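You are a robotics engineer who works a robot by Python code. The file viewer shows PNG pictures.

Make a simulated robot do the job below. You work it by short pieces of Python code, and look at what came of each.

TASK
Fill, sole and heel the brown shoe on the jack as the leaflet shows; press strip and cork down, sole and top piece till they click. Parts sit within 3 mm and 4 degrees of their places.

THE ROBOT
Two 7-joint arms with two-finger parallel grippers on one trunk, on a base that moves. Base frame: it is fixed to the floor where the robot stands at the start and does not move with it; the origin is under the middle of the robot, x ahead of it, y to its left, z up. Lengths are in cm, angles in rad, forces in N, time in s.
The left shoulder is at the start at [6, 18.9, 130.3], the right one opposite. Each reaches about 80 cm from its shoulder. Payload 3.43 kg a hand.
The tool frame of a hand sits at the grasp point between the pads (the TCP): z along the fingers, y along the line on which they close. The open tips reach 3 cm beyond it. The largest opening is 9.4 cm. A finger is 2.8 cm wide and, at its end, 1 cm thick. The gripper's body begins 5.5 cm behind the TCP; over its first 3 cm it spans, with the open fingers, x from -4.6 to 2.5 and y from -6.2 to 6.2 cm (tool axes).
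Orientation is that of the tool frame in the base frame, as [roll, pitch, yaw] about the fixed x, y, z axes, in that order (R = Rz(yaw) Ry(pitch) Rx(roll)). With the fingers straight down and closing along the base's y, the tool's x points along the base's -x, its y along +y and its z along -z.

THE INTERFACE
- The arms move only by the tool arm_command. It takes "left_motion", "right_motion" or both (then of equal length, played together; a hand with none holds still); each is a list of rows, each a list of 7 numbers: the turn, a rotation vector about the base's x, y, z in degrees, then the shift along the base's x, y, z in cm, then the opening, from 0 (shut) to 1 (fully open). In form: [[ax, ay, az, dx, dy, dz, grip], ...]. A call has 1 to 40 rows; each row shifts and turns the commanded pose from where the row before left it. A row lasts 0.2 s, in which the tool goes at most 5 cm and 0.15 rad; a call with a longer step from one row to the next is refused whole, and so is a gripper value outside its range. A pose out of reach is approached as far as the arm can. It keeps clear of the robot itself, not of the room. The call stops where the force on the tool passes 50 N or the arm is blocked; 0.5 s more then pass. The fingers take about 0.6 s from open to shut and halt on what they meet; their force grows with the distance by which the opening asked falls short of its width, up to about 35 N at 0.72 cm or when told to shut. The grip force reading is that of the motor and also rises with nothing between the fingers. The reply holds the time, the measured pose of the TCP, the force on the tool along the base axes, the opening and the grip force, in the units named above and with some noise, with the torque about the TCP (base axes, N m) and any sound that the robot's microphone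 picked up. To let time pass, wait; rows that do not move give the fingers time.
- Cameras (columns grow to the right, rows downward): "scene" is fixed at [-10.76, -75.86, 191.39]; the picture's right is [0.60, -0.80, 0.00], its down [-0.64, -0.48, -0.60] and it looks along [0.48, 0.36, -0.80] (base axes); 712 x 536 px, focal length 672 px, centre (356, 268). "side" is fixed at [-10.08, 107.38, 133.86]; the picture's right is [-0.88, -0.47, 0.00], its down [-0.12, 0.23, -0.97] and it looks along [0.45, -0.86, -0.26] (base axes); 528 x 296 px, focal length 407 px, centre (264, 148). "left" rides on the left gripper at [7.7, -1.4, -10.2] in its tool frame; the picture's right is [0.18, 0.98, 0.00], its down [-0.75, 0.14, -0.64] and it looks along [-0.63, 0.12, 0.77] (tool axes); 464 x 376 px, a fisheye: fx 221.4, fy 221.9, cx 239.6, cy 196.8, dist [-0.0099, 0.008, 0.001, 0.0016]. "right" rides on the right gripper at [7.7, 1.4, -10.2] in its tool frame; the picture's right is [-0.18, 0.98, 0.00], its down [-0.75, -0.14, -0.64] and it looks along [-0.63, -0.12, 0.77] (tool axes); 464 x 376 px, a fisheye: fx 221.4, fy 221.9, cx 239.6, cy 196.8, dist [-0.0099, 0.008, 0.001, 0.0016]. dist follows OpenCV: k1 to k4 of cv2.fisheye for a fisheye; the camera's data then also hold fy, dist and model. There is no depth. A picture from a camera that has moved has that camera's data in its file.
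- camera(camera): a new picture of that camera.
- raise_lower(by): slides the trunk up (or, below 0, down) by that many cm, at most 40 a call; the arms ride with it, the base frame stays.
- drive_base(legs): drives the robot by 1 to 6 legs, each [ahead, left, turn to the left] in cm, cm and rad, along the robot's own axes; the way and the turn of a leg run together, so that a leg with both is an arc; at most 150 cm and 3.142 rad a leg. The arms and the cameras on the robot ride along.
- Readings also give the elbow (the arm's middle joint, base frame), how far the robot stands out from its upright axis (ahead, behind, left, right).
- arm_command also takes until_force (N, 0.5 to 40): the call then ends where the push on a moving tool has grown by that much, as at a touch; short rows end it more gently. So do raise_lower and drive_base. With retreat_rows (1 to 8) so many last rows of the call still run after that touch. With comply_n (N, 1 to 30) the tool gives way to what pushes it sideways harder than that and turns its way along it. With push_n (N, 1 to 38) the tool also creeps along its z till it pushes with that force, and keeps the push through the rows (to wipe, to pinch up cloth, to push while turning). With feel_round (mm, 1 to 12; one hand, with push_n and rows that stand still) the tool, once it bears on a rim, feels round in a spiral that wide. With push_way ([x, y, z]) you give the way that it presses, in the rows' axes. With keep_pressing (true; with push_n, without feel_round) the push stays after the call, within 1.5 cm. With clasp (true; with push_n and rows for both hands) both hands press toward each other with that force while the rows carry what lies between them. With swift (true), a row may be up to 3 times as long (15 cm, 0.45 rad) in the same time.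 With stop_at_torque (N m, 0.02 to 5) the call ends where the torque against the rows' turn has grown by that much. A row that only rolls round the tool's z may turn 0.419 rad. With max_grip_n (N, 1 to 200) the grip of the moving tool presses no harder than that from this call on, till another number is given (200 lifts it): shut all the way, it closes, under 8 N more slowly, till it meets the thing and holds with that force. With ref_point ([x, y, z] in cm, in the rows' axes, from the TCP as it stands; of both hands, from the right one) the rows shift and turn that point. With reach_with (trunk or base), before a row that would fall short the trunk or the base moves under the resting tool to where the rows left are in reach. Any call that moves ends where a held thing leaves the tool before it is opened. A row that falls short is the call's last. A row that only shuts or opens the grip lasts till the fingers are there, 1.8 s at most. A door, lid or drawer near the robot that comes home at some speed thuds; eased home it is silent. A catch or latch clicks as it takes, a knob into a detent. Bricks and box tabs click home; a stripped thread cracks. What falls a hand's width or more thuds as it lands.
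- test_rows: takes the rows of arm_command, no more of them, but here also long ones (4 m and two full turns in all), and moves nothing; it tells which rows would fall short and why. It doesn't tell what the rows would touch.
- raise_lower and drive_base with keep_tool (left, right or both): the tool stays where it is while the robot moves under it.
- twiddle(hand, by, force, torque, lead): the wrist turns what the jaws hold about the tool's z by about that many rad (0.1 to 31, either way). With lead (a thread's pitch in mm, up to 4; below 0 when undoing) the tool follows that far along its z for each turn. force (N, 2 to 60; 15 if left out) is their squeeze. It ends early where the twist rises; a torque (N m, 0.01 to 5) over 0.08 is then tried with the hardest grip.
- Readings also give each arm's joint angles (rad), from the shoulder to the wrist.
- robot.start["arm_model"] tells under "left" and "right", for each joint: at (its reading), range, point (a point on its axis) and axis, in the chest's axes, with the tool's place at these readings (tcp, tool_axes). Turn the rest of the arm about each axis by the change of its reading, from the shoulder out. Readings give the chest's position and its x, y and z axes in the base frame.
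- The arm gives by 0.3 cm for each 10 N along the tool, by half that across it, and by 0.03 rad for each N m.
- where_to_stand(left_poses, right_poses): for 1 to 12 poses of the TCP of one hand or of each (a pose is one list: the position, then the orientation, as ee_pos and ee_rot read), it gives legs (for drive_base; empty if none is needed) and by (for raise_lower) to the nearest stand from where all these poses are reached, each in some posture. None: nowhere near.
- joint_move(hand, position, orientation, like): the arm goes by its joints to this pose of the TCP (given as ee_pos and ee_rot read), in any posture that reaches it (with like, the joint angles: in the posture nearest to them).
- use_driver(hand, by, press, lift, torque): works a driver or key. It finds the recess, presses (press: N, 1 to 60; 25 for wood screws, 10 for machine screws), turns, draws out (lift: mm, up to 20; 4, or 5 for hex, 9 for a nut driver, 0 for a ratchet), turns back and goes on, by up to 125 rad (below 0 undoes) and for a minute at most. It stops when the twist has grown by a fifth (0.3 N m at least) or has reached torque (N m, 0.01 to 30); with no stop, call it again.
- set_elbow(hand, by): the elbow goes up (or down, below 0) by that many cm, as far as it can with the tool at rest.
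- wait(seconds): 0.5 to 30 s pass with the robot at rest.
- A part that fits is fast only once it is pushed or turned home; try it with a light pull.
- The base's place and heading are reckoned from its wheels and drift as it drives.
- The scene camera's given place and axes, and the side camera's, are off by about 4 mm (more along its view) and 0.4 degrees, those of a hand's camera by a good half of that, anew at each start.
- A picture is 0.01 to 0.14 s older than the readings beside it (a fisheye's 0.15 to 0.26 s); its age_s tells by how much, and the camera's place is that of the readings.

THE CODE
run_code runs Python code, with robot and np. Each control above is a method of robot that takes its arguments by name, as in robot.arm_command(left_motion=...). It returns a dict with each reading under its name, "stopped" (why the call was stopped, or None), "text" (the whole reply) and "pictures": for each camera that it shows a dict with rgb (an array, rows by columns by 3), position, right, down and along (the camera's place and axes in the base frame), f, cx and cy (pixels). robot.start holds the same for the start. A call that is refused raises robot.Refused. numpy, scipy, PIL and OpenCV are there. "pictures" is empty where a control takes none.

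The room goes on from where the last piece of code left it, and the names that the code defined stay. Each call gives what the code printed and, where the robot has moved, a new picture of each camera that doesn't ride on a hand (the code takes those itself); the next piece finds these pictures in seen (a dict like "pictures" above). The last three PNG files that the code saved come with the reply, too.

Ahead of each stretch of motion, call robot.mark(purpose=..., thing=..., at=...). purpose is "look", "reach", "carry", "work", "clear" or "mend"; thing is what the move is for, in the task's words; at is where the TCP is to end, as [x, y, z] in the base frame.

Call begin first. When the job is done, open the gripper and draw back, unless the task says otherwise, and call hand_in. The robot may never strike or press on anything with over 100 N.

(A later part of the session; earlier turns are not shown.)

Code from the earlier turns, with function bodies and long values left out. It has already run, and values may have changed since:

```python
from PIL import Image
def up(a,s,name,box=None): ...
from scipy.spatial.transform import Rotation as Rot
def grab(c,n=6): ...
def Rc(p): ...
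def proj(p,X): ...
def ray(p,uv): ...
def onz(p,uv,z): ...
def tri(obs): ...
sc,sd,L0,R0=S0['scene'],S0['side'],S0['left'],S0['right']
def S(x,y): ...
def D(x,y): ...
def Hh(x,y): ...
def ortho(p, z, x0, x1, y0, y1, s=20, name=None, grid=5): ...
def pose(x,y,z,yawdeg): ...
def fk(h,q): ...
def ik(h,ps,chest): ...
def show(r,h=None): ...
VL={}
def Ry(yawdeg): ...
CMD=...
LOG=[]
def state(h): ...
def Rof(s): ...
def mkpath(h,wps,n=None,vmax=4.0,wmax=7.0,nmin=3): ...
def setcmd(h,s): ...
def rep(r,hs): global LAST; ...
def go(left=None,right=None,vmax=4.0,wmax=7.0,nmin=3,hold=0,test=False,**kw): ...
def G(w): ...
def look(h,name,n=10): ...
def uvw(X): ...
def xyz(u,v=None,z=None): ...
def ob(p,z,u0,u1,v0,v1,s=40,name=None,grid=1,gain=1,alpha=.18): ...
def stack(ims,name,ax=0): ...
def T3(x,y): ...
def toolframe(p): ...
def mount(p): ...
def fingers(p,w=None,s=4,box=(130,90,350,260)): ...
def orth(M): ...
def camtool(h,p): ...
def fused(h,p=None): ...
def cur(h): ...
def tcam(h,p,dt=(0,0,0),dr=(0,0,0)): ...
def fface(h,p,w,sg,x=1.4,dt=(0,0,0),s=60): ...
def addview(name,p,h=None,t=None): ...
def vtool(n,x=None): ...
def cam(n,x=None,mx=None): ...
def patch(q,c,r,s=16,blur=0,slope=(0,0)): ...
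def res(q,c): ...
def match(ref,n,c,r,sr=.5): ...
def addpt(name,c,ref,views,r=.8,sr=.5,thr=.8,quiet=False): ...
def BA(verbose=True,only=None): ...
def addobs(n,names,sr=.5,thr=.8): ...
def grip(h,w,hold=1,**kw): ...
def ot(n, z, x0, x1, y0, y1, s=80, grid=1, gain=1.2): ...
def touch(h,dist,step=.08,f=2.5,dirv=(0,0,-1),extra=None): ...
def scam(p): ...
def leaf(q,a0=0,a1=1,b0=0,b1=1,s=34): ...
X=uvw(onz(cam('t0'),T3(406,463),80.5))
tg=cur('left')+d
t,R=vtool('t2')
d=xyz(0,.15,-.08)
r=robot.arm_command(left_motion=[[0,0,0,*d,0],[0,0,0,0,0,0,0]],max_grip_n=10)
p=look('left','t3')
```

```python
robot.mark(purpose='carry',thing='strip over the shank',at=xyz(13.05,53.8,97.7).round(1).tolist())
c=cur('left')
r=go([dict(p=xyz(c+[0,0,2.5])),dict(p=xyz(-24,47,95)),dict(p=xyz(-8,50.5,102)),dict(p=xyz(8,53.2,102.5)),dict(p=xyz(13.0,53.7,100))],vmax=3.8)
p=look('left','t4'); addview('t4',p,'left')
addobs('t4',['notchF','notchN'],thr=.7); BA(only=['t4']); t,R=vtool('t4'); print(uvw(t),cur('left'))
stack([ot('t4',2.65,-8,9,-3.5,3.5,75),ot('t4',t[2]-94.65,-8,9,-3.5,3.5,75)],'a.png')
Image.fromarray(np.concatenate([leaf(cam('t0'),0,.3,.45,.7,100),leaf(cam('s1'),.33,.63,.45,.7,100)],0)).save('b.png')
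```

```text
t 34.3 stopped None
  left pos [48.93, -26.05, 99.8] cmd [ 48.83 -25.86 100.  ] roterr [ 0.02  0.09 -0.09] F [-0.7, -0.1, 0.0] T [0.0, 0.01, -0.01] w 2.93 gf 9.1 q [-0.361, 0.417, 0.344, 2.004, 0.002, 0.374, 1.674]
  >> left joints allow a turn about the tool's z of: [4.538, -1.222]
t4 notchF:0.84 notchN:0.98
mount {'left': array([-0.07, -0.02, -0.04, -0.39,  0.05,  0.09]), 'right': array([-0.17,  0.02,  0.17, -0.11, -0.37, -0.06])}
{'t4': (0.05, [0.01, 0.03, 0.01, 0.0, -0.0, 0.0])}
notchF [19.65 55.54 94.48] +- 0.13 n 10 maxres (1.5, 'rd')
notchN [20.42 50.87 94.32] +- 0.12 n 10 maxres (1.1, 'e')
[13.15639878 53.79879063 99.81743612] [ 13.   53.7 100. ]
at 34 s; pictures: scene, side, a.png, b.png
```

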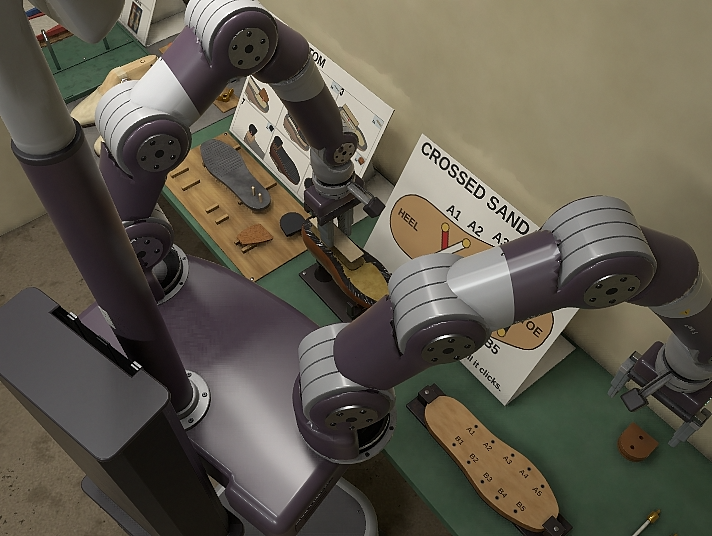

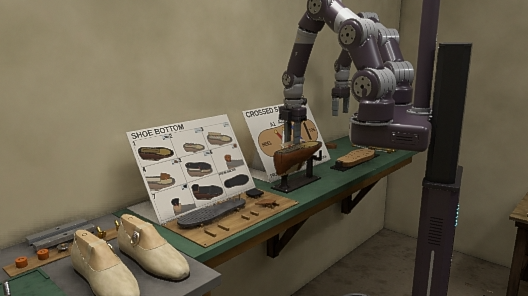

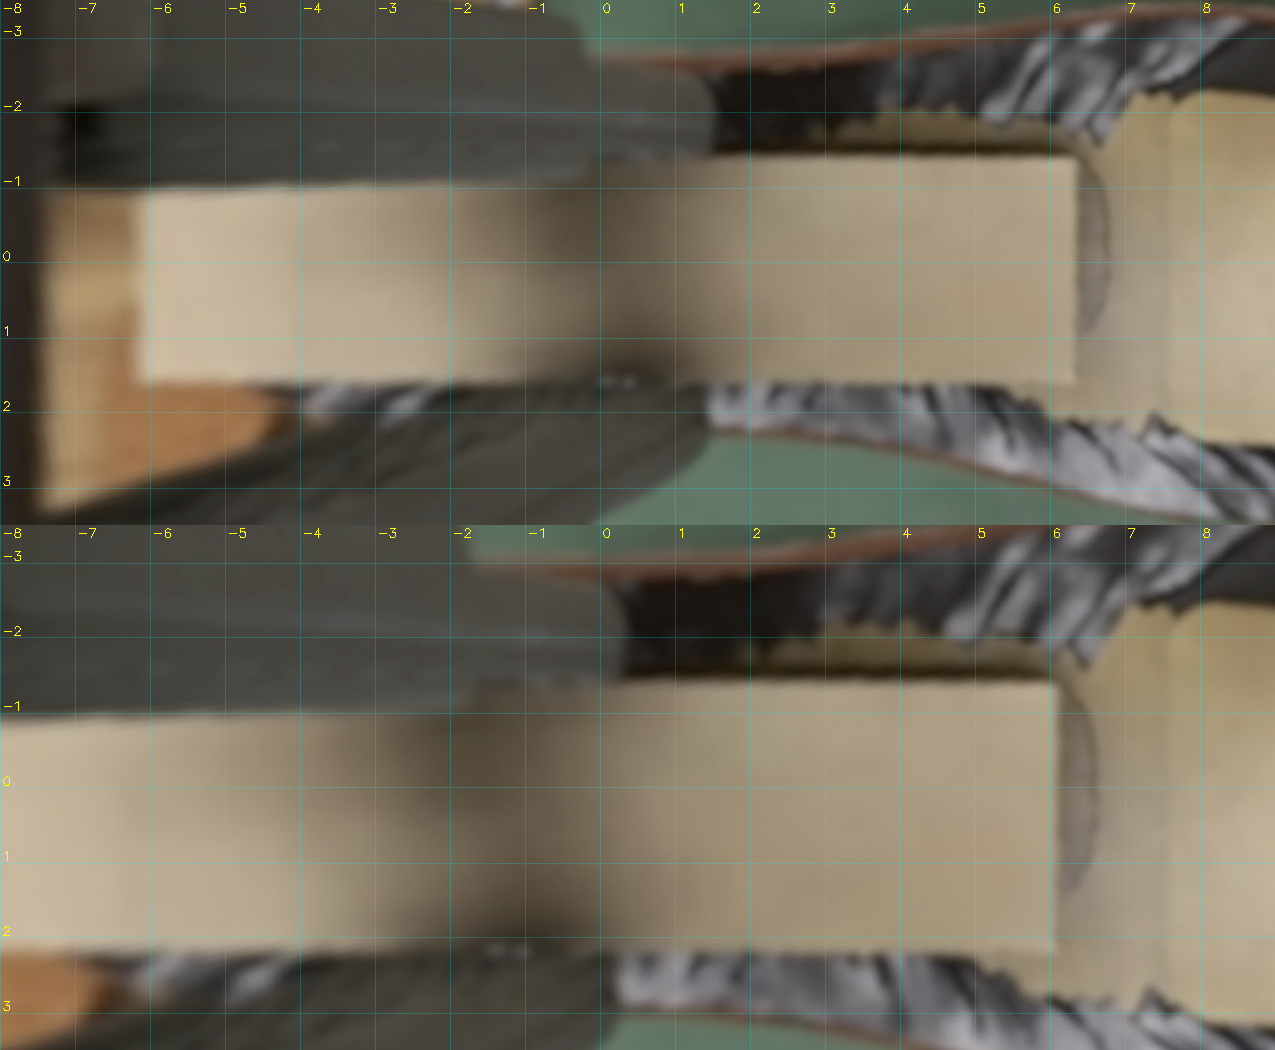

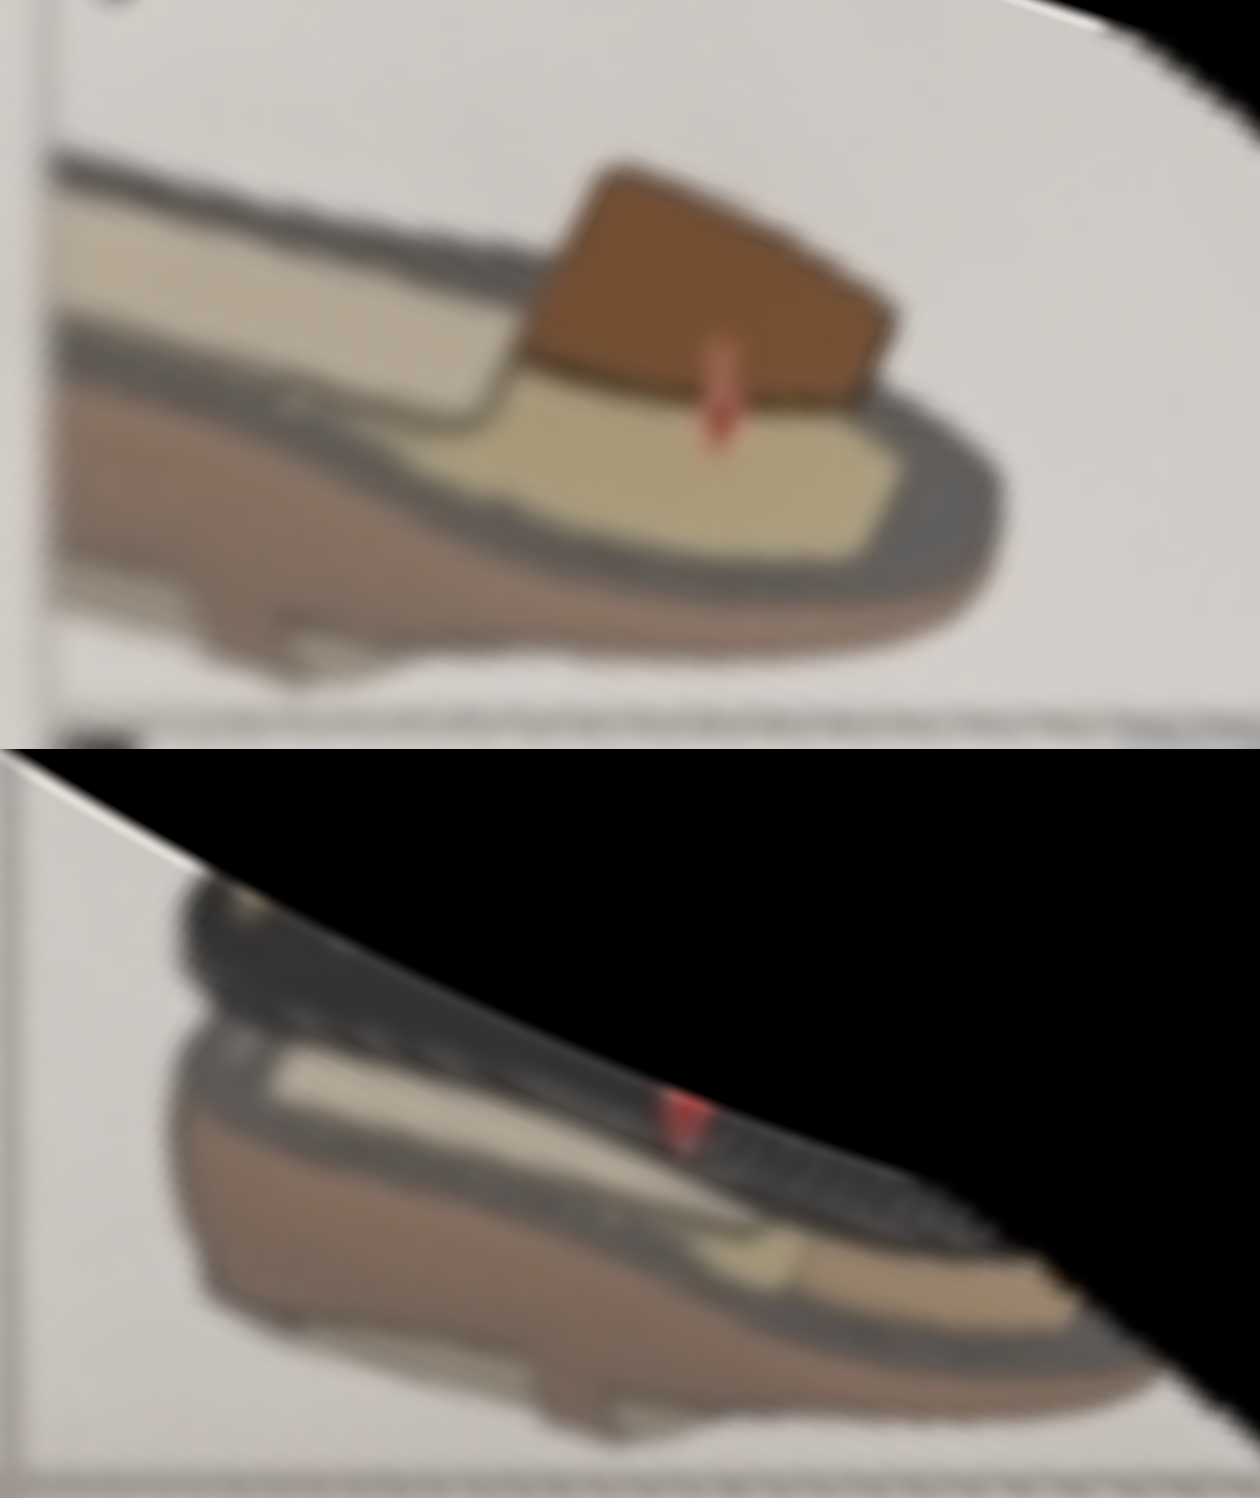

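```python
def descend(h,fast,slow,step=.1,f=2.5,lat=(0,0,0),dirv=(0,0,-1)):
    dd=np.array(dirv,float); dd/=np.linalg.norm(dd); g=CMD[h]['g']; rows=[]
    nf=max(1,int(np.ceil(fast/.45))) if fast>0 else 0
    for i in range(nf): rows.append([0,0,0,*(dd*fast/nf+np.array(lat)/nf),g])
    ns=int(round(slow/step)); rows+=[[0,0,0,*(dd*step),g]]*ns
    r=robot.arm_command(**{h+'_motion':rows},until_force=f)
    p0=CMD[h]['p']+np.array(lat)
    if r['stopped']: CMD[h]['p']=p0+dd*((np.array(r[h+'_ee_pos'])-p0)@dd)
    else: CMD[h]['p']=p0+dd*(fast+ns*step)
    rep(r,[h]); return r
r=descend('left',1.75,1.0,lat=xyz(-.03,-.03,0))
p=look('left','t5'); addview('t5',p,'left')
addobs('t5',['notchF','notchN'],thr=.7); BA(only=['t5']); t,R=vtool('t5'); print(uvw(t),cur('left'))
stack([ot('t5',2.65,-8,9,-3.5,3.5,75),ot('t5',t[2]-94.65,-8,9,-3.5,3.5,75)],'a.png')
```

```text
t 37.4 stopped stopped in row 13 (left hand): the force on the tool changed by as much as was asked; the commanded pose now lies on the row's line, as far along as the tool got
  left pos [48.92, -25.85, 97.8] cmd [ 48.8  -25.82  97.8 ] roterr [ 0.02  0.09 -0.09] F [-1.0, -1.0, 0.1] T [0.0, 0.04, 0.01] w 2.93 gf 9.4 q [-0.354, 0.466, 0.374, 1.983, 0.002, 0.316, 1.667]
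  >> left joints allow a turn about the tool's z of: [4.538, -1.222]
  >> stopped in row 13 (left hand): the force on the tool changed by as much as was asked; the commanded pose now lies on the row's line, as far along as the tool got
t5 notchF:0.91 notchN:0.93
mount {'left': array([-0.07, -0.02, -0.04, -0.39,  0.05,  0.1 ]), 'right': array([-0.17,  0.01,  0.17, -0.11, -0.36, -0.06])}
{'t5': (0.16, [0.03, 0.02, -0.01, 0.0, -0.0, 0.02])}
notchF [19.65 55.54 94.49] +- 0.13 n 11 maxres (1.5, 'rd')
notchN [20.42 50.87 94.32] +- 0.12 n 11 maxres (1.1, 'e')
[12.91138319 53.82853228 97.69932497] [12.97 53.67 97.8 ]
at 37 s; pictures: scene, side, a.png
```

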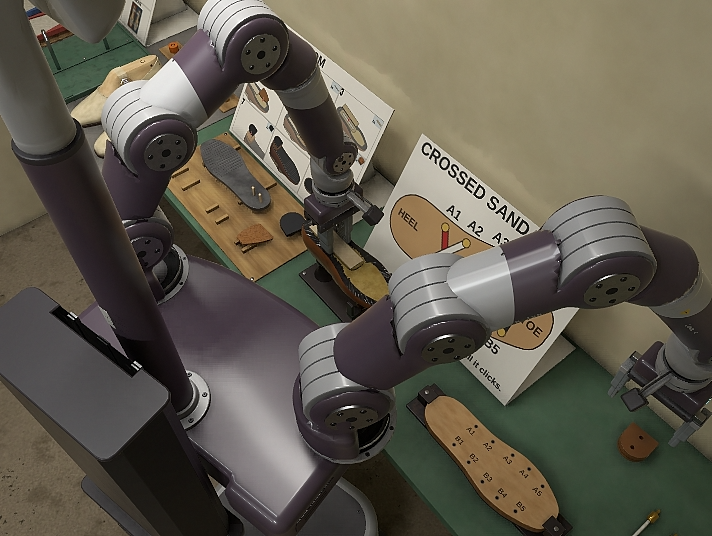

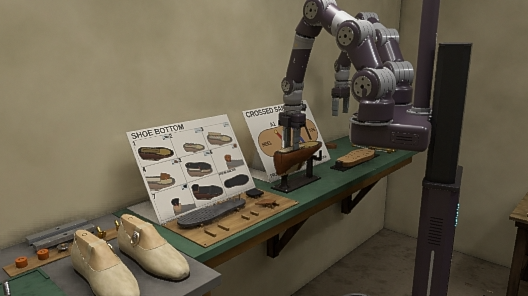

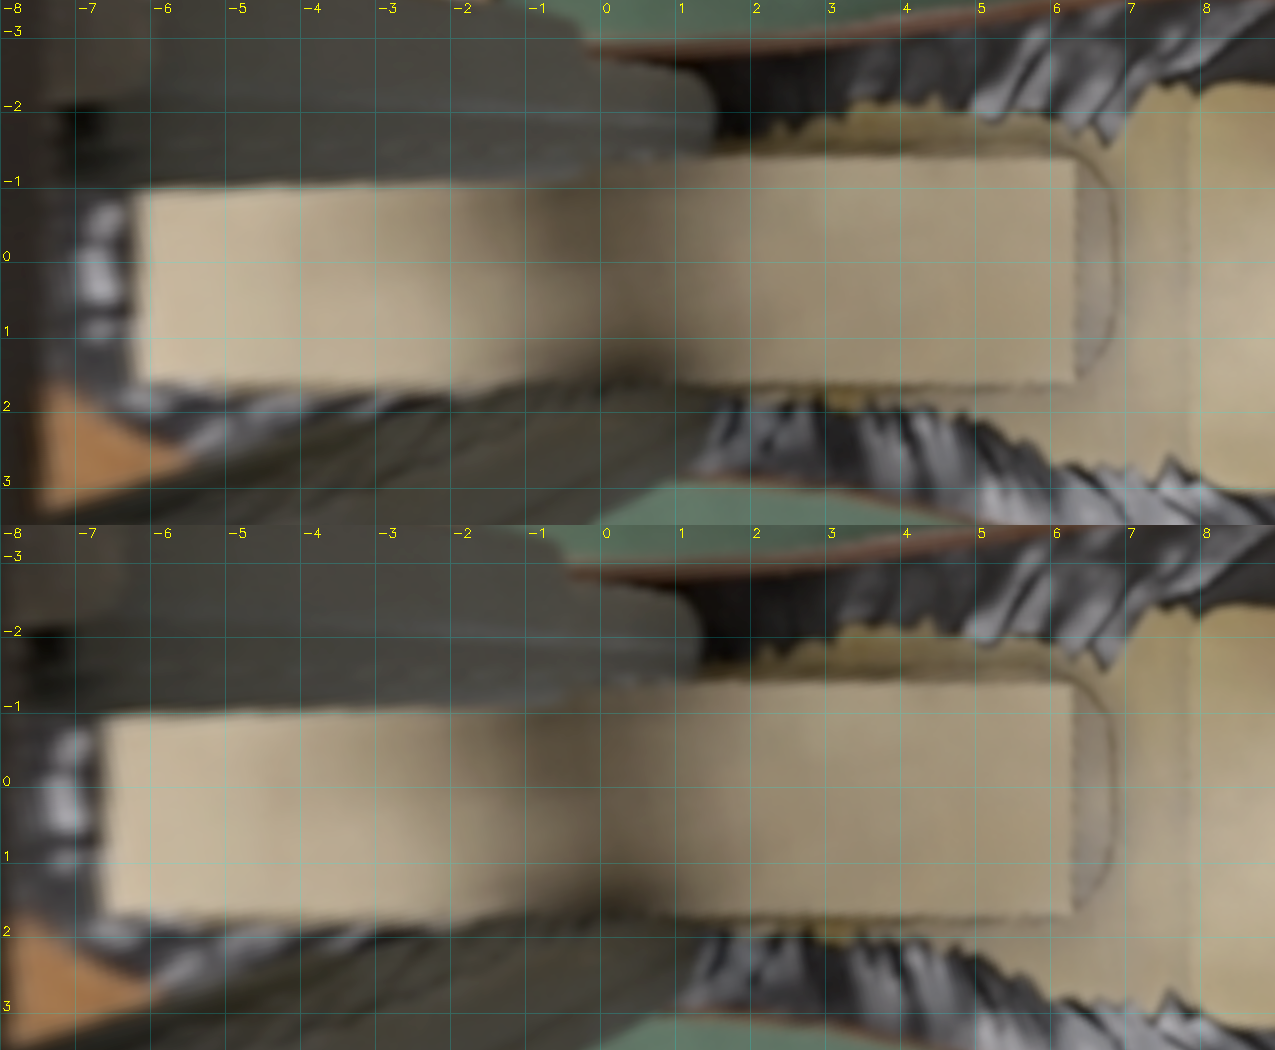

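```python
r=go([dict(d=xyz(.2,0,0))],nmin=2)
p=look('left','t6'); addview('t6',p,'left')
addobs('t6',['notchF','notchN'],thr=.7); BA(only=['t6']); t,R=vtool('t6'); print(uvw(t),cur('left'))
stack([ot('t6',2.65,-8,9,-3.5,3.5,75),ot('t6',t[2]-94.65,-8,9,-3.5,3.5,75)],'a.png')
```

```text
t 38.2 stopped None
  left pos [48.91, -26.07, 97.56] cmd [ 48.75 -26.02  97.8 ] roterr [ 0.02  0.09 -0.09] F [0.7, 1.3, 2.2] T [-0.02, 0.03, -0.03] w 2.93 gf 8.9 q [-0.36, 0.468, 0.375, 1.983, 0.002, 0.314, 1.672]
  >> left joints allow a turn about the tool's z of: [4.538, -1.222]
t6 notchF:0.91 notchN:0.94
mount {'left': array([-0.07, -0.02, -0.04, -0.39,  0.06,  0.1 ]), 'right': array([-0.17,  0.01,  0.17, -0.11, -0.36, -0.06])}
{'t6': (0.17, [-0.0, 0.04, 0.03, -0.0, 0.0, 0.01])}
notchF [19.66 55.54 94.48] +- 0.13 n 12 maxres (1.5, 'rd')
notchN [20.42 50.87 94.31] +- 0.12 n 12 maxres (1.2, 'e')
[13.10085037 53.74076705 97.59409145] [13.17 53.67 97.8 ]
at 38 s; pictures: scene, side, a.png
```

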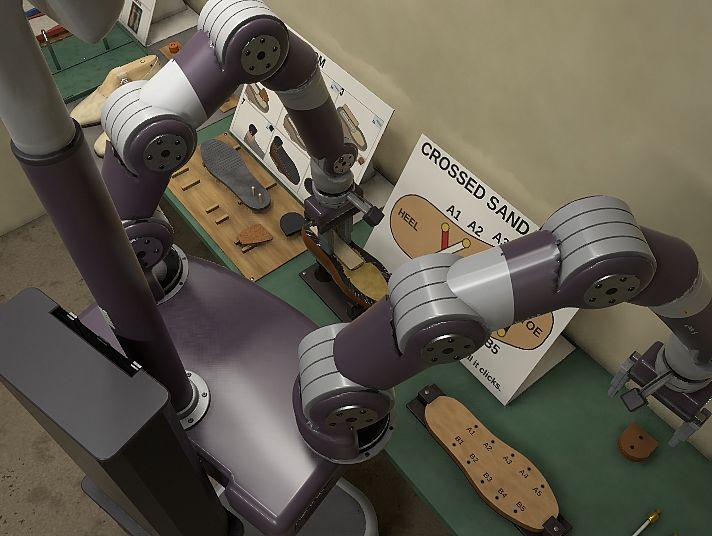

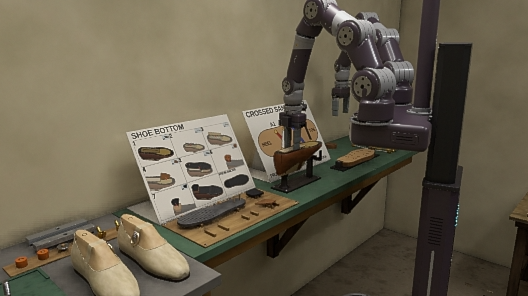

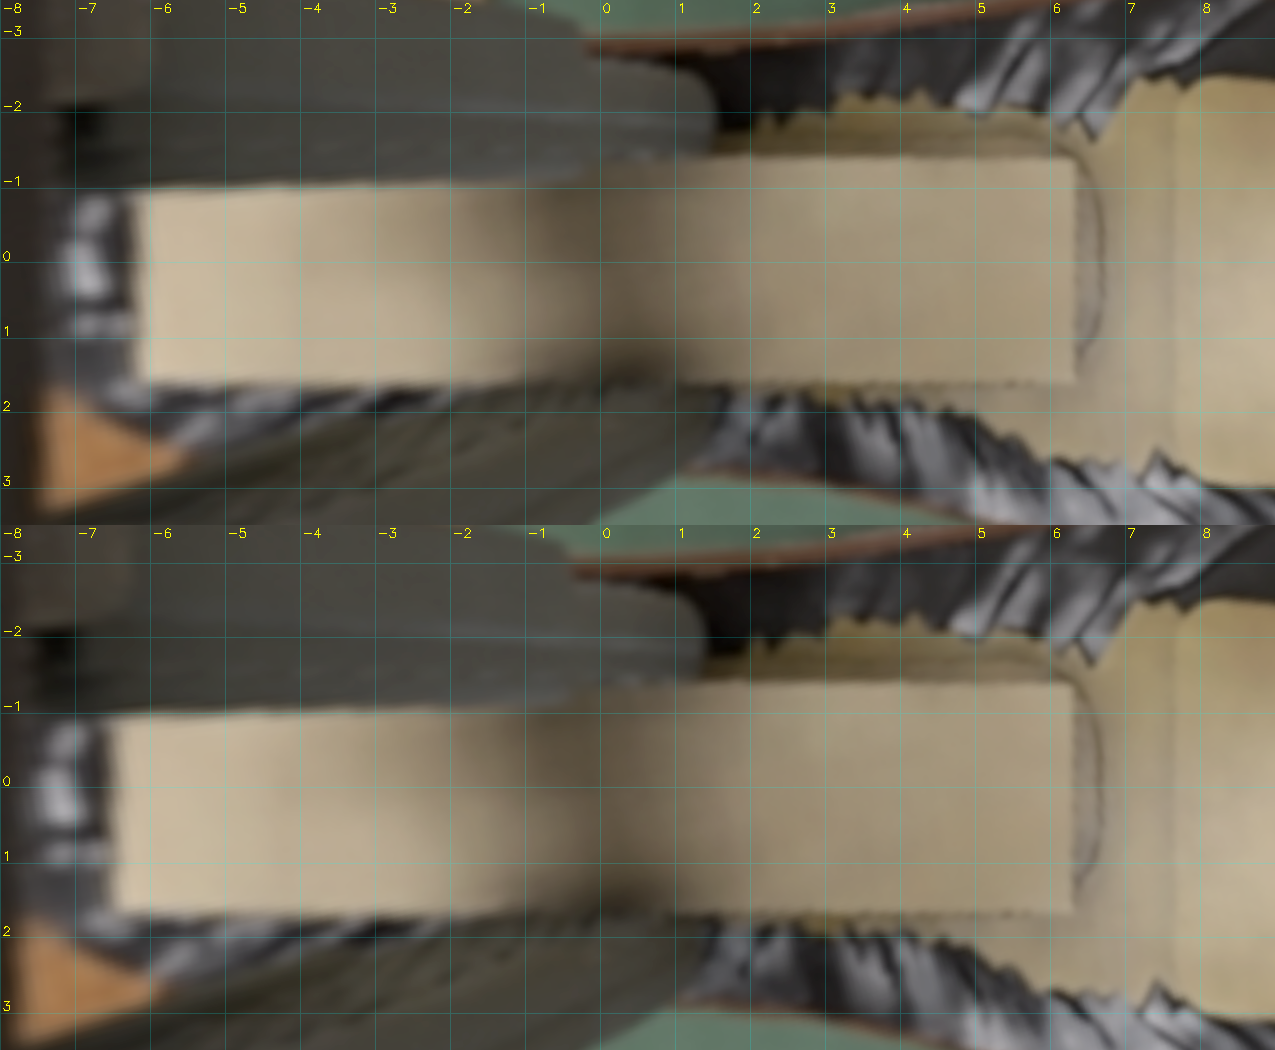

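```python
robot.mark(purpose='work',thing='press the strip down',at=xyz(13.15,53.75,97.8).round(1).tolist())
rows=[[0,0,0,0,0,0,G(3.5)],[0,0,0,0,0,.4,G(3.5)],[0,0,0,0,0,.7,G(3.5)],[0,0,0,0,0,.3,G(3.5)]]
r=robot.arm_command(left_motion=rows,max_grip_n=20); CMD['left']['p']=CMD['left']['p']+[0,0,1.4]; CMD['left']['g']=G(3.5); rep(r,['left'])
p=look('left','t7'); addview('t7',p,'left')
addobs('t7',['notchF','notchN'],thr=.7); BA(False); t,R=vtool('t7'); print(uvw(t),cur('left'))
stack([ob(cam('t7'),94.8,4,22,50,57.5,72,gain=1.2),ob(cam('k6'),94.65,4,22,50,57.5,72,gain=1.2)],'a.png')
```

```text
t 39.5 stopped None
  left pos [48.94, -26.24, 99.19] cmd [ 48.75 -26.02  99.2 ] roterr [ 0.02  0.09 -0.09] F [0.5, 0.2, 0.6] T [0.03, -0.01, 0.01] w 3.54 gf 0.1 q [-0.363, 0.436, 0.356, 1.991, 0.0, 0.356, 1.677]
  >> left joints allow a turn about the tool's z of: [4.538, -1.222]
t7 notchF:0.93 notchN:0.95
[13.21970191 53.86643947 99.05143626] [13.17 53.67 99.2 ]
at 40 s; pictures: scene, side, a.png
```

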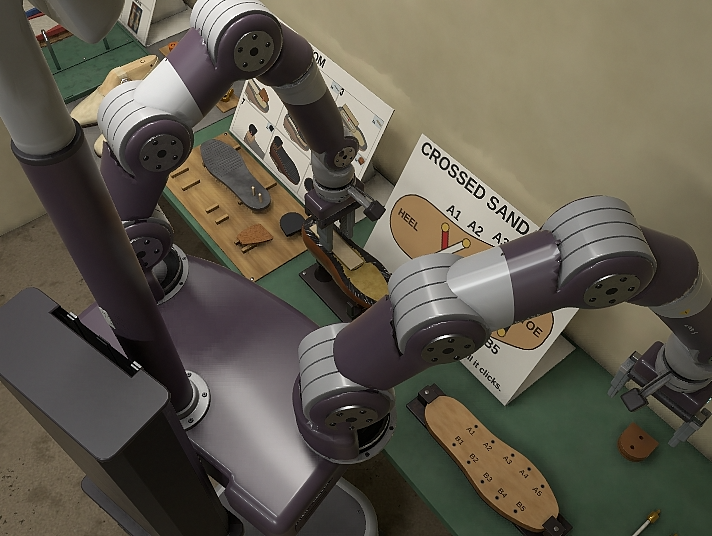

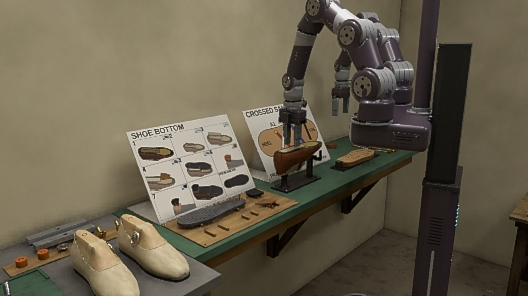

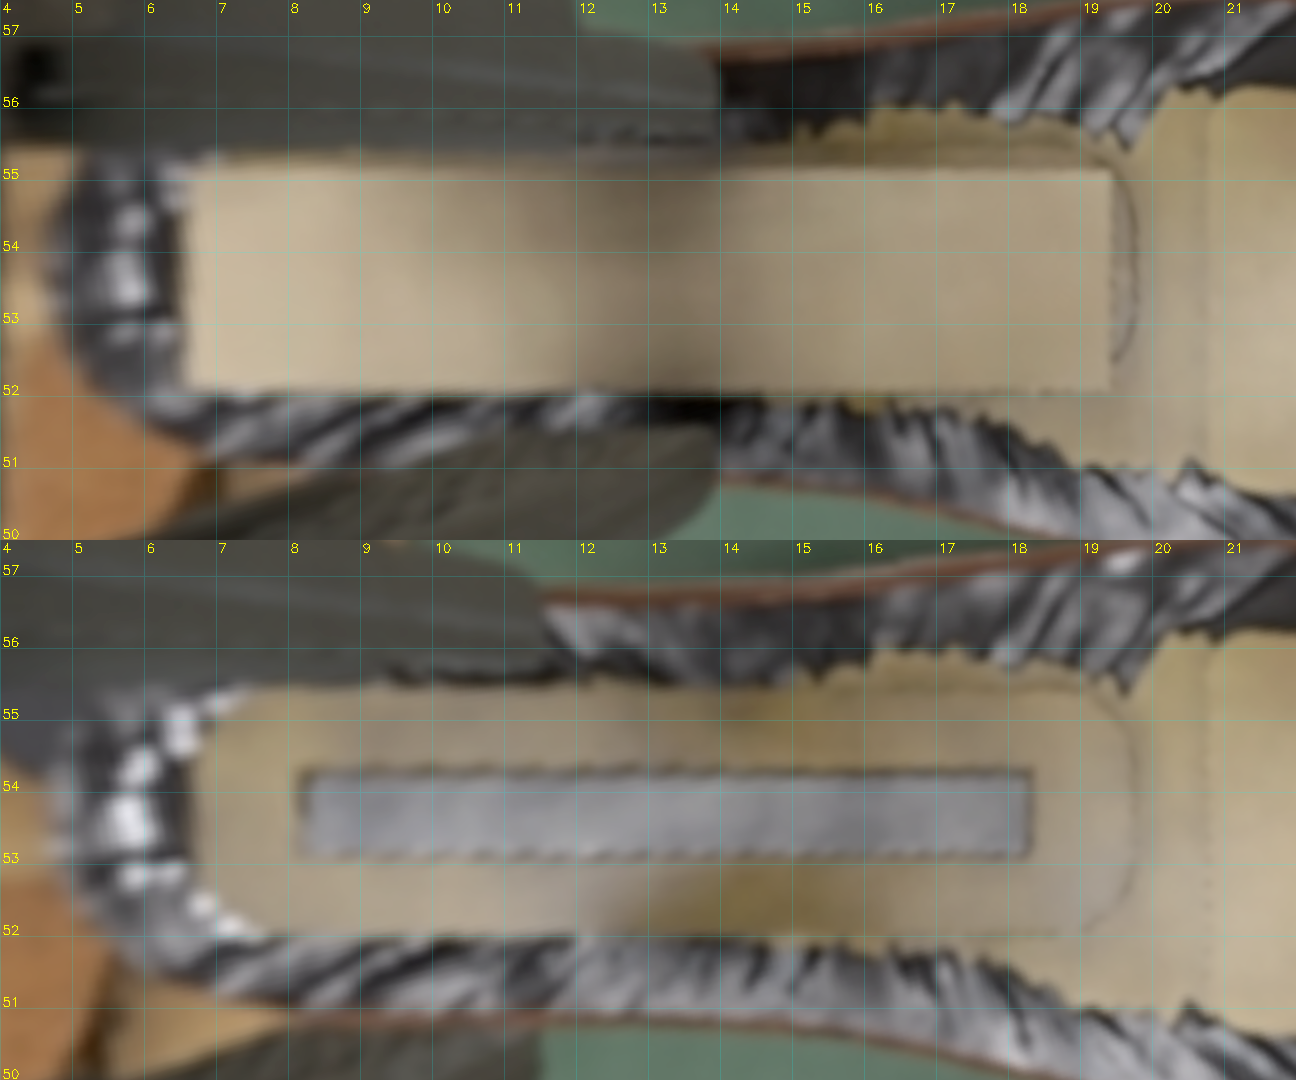

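```python
s_=grab('scene',12); qs=scam(s_)
stack([ob(qs,94.9,4,22,50,57.5,60,gain=1.3),ob(cam('t7'),94.9,4,22,50,57.5,60,gain=1.2),ob(cam('t6'),94.9,4,22,50,57.5,60,gain=1.2)],'a.png')
for n in ('t5','t6','t7'):
    i=[k for k,(st,rr) in enumerate(LOG) if np.allclose(rr.get('left_ee_pos'),VL[n]['ee'])][0]; rr=LOG[i][1]
    p_,R_,_=fk('left',rr['left_joint angles']); print(n,uvw(np.array([11.9,-33.47,120.45])+Rot.from_euler('z',.0073).apply(p_)).round(2),uvw(vtool(n)[0]).round(2),uvw(camtool('left',VL[n])[0]).round(2))
up(VL['t7']['rgb'],3,'b.png')
```

```text
t5 [12.98 53.7  97.61] [12.91 53.83 97.7 ] [12.9  53.83 97.63]
t6 [13.17 53.64 97.52] [13.1  53.74 97.6 ] [13.1  53.67 97.57]
t7 [13.28 53.82 98.98] [13.22 53.87 99.05] [13.05 53.88 99.05]
at 40 s; pictures: a.png, b.png
```

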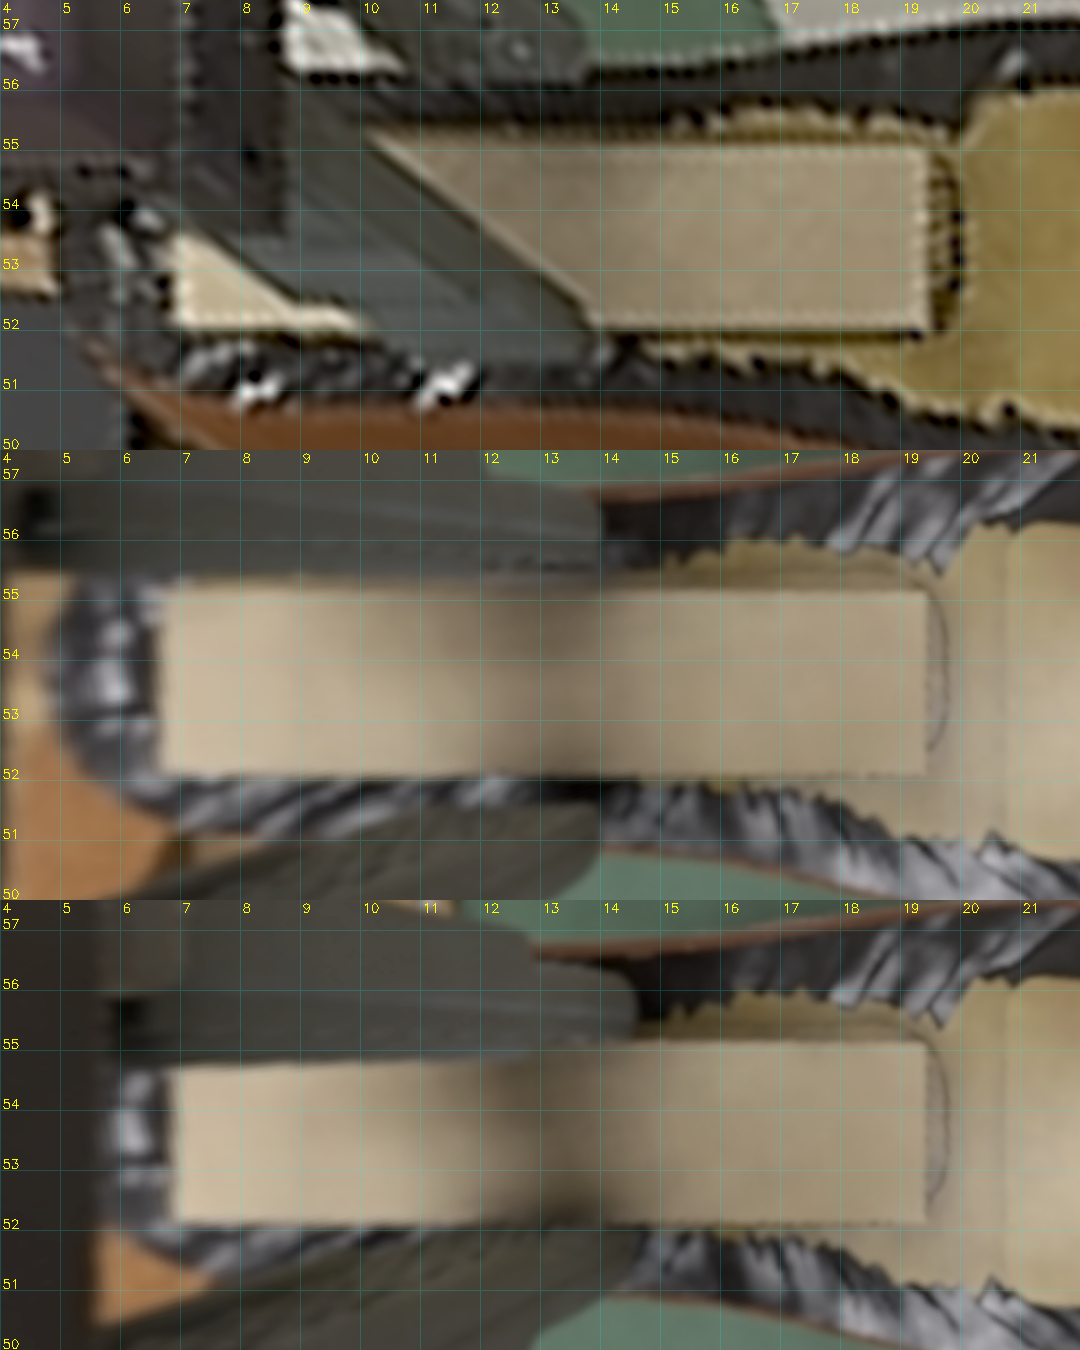

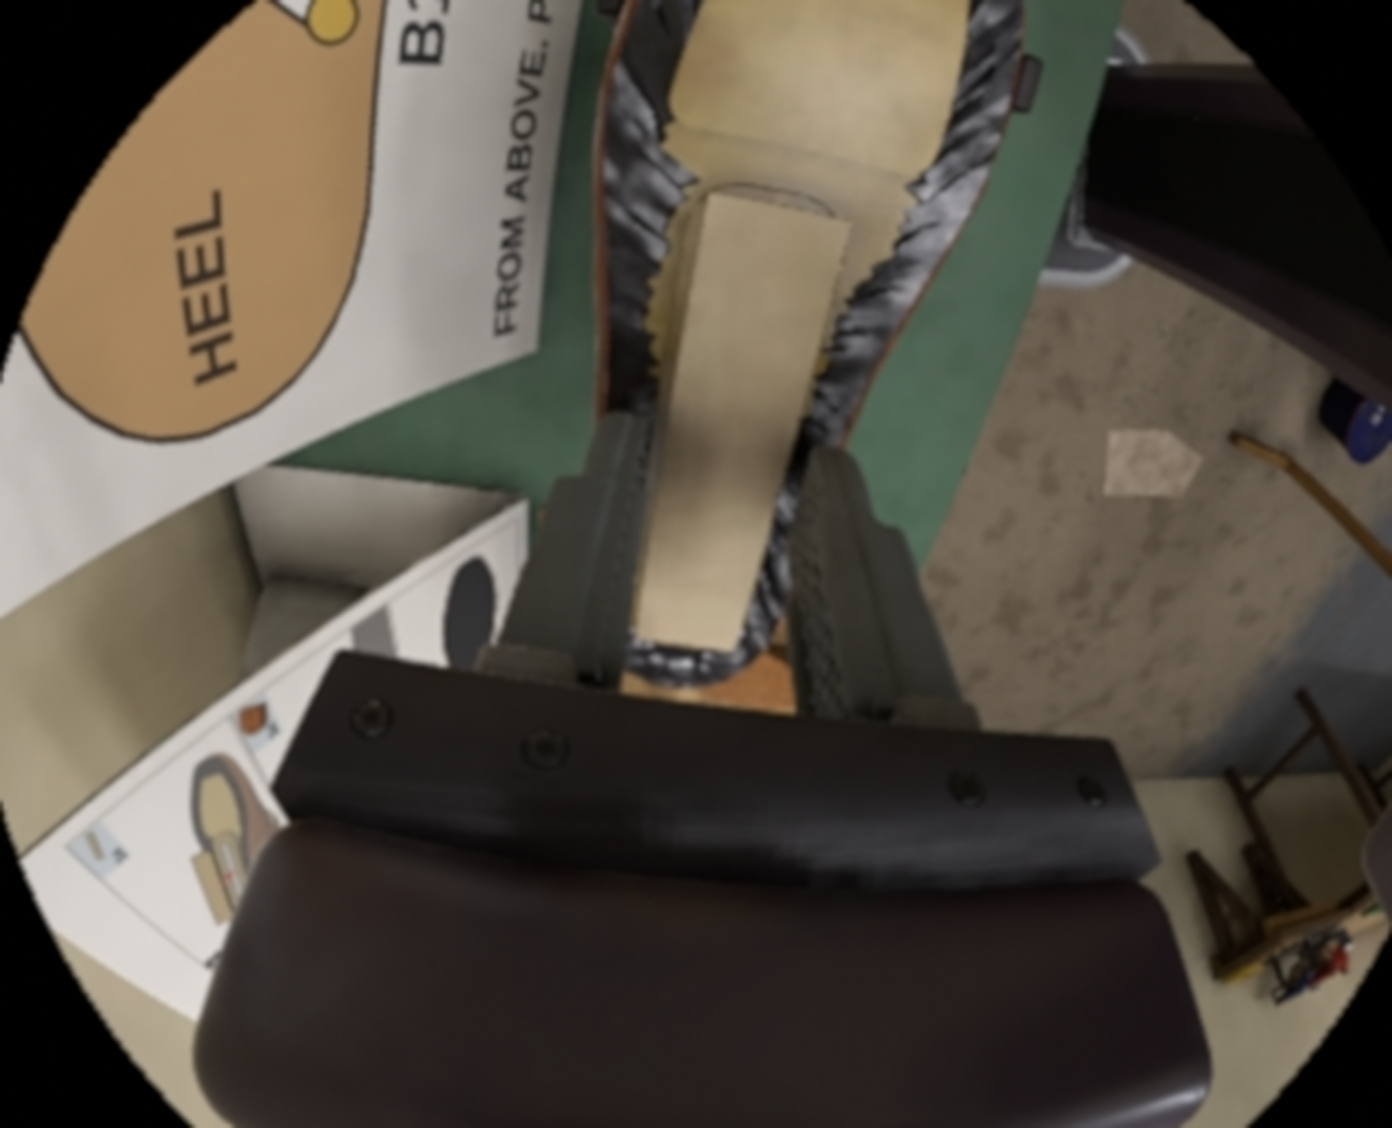

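```python
r=robot.arm_command(left_motion=[[0,0,0,0,0,0,0]],max_grip_n=20); CMD['left']['g']=0; rep(r,['left'])
r=descend('left',.8,1.0,step=.12,f=4,lat=xyz(0,-.15,0))
def press(h,f,n=7,way=None,**kw):
    a={h+'_motion':[[0,0,0,0,0,0,CMD[h]['g']]]*n}
    if way is not None: kw['push_way']=list(way)
    r=robot.arm_command(**a,push_n=f,**kw); rep(r,[h]); return r
r=press('left',22,n=8)
```

```text
t 41.1 stopped None
  left pos [48.99, -26.26, 99.19] cmd [ 48.75 -26.02  99.2 ] roterr [ 0.18  0.23 -0.09] F [0.6, -0.5, 0.1] T [0.0, -0.02, 0.0] w 0.01 gf 14.1 q [-0.363, 0.438, 0.356, 1.988, 0.0, 0.361, 1.676]
  >> left joints allow a turn about the tool's z of: [4.538, -1.222]
t 43.3 stopped stopped in row 8 (left hand): the force on the tool changed by as much as was asked; the commanded pose now lies on the row's line, as far along as the tool got
  left pos [48.81, -26.0, 97.88] cmd [ 48.61 -25.98  97.88] roterr [ 0.07  0.25 -0.09] F [0.3, -0.6, -0.4] T [-0.01, -0.01, 0.0] w 0.01 gf 13.8 q [-0.361, 0.461, 0.375, 1.983, 0.0, 0.323, 1.676]
  >> left joints allow a turn about the tool's z of: [4.538, -1.222]
  >> stopped in row 8 (left hand): the force on the tool changed by as much as was asked; the commanded pose now lies on the row's line, as far along as the tool got
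t 45.0 stopped None
  left pos [48.81, -26.01, 97.83] cmd [ 48.61 -25.98  97.88] roterr [-0.02 -0.09 -0.04] F [-2.4, 0.5, 20.7] T [0.01, 0.03, 0.02] w 0.01 gf 14.1 q [-0.36, 0.466, 0.377, 1.979, 0.002, 0.319, 1.672]
  >> left joints allow a turn about the tool's z of: [4.538, -1.222]
at 45 s; pictures: scene, side
```

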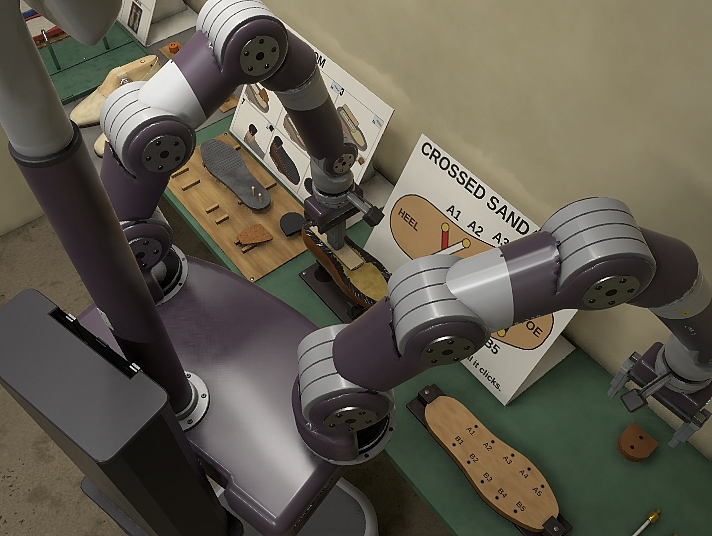

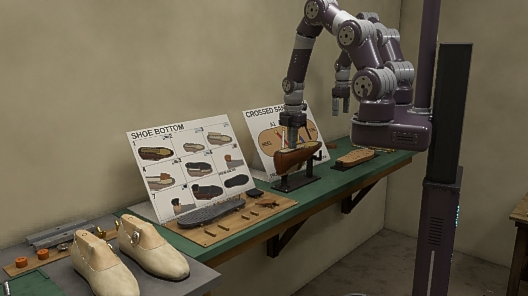

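```python
r=press('left',30,n=5)
addpt('toeF',(27.5,54.75,94.0),'re',['sc','rd','e','d'],r=1.0,thr=.6,sr=.8)
addpt('toeN',(27.5,52.1,94.0),'re',['sc','rd','e','d'],r=1.0,thr=.6,sr=.8)
BA(only=['re'])
stack([ob(cam(n),82.2,-13,1,41,60,32,gain=1.2) for n in ('s1','e','re','sc')],'a.png',1)
up((255*(sc['rgb']/255.)**.75).astype(np.uint8),14,'b.png',(225,205,315,265))
up((255*(sd['rgb']/255.)**.75).astype(np.uint8),18,'c.png',(230,180,300,220))
```

```text
t 46.2 stopped None
  left pos [48.8, -26.02, 97.77] cmd [ 48.61 -25.98  97.88] roterr [ 0.07 -0.17 -0.04] F [-1.7, 1.1, 29.0] T [0.07, 0.08, 0.01] w 0.01 gf 14.2 q [-0.36, 0.468, 0.377, 1.977, 0.0, 0.318, 1.674]
  >> left joints allow a turn about the tool's z of: [4.538, -1.222]
toeF sc:0.89 rd:0.94 e:0.93 d:0.94
toeN sc:0.72 rd:0.95 e:0.75 d:0.80
mount {'left': array([-0.09, -0.01, -0.05, -0.35,  0.06,  0.01]), 'right': array([-0.1 , -0.02,  0.23, -0.23, -0.44, -0.01])}
{'re': (0.29, [0.02, -0.08, -0.03, -0.05, -0.04, 0.0])}
bs1 [ 0.45 41.45 80.45] +- 0.13 n 6 maxres (1.2, 'k2')
js1 [ 5.92 50.52 80.69] +- 0.14 n 4 maxres (0.1, 'sc')
js2 [26.02 50.58 80.61] +- 0.17 n 3 maxres (0.4, 're')
grH [ 8.28 53.72 94.98] +- 0.16 n 2 maxres (0.2, 're')
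notchF [19.65 55.55 94.48] +- 0.13 n 13 maxres (1.0, 'rd')
notchN [20.41 50.87 94.32] +- 0.12 n 13 maxres (1.2, 'rd')
mF [15.12 55.63 94.5 ] +- 0.13 n 5 maxres (0.4, 'k6')
toeF [27.68 54.58 94.34] +- 0.14 n 5 maxres (0.9, 'd')
toeN [27.68 52.03 94.4 ] +- 0.13 n 5 maxres (0.3, 're')
at 46 s; pictures: scene, side, a.png, b.png, c.png
```

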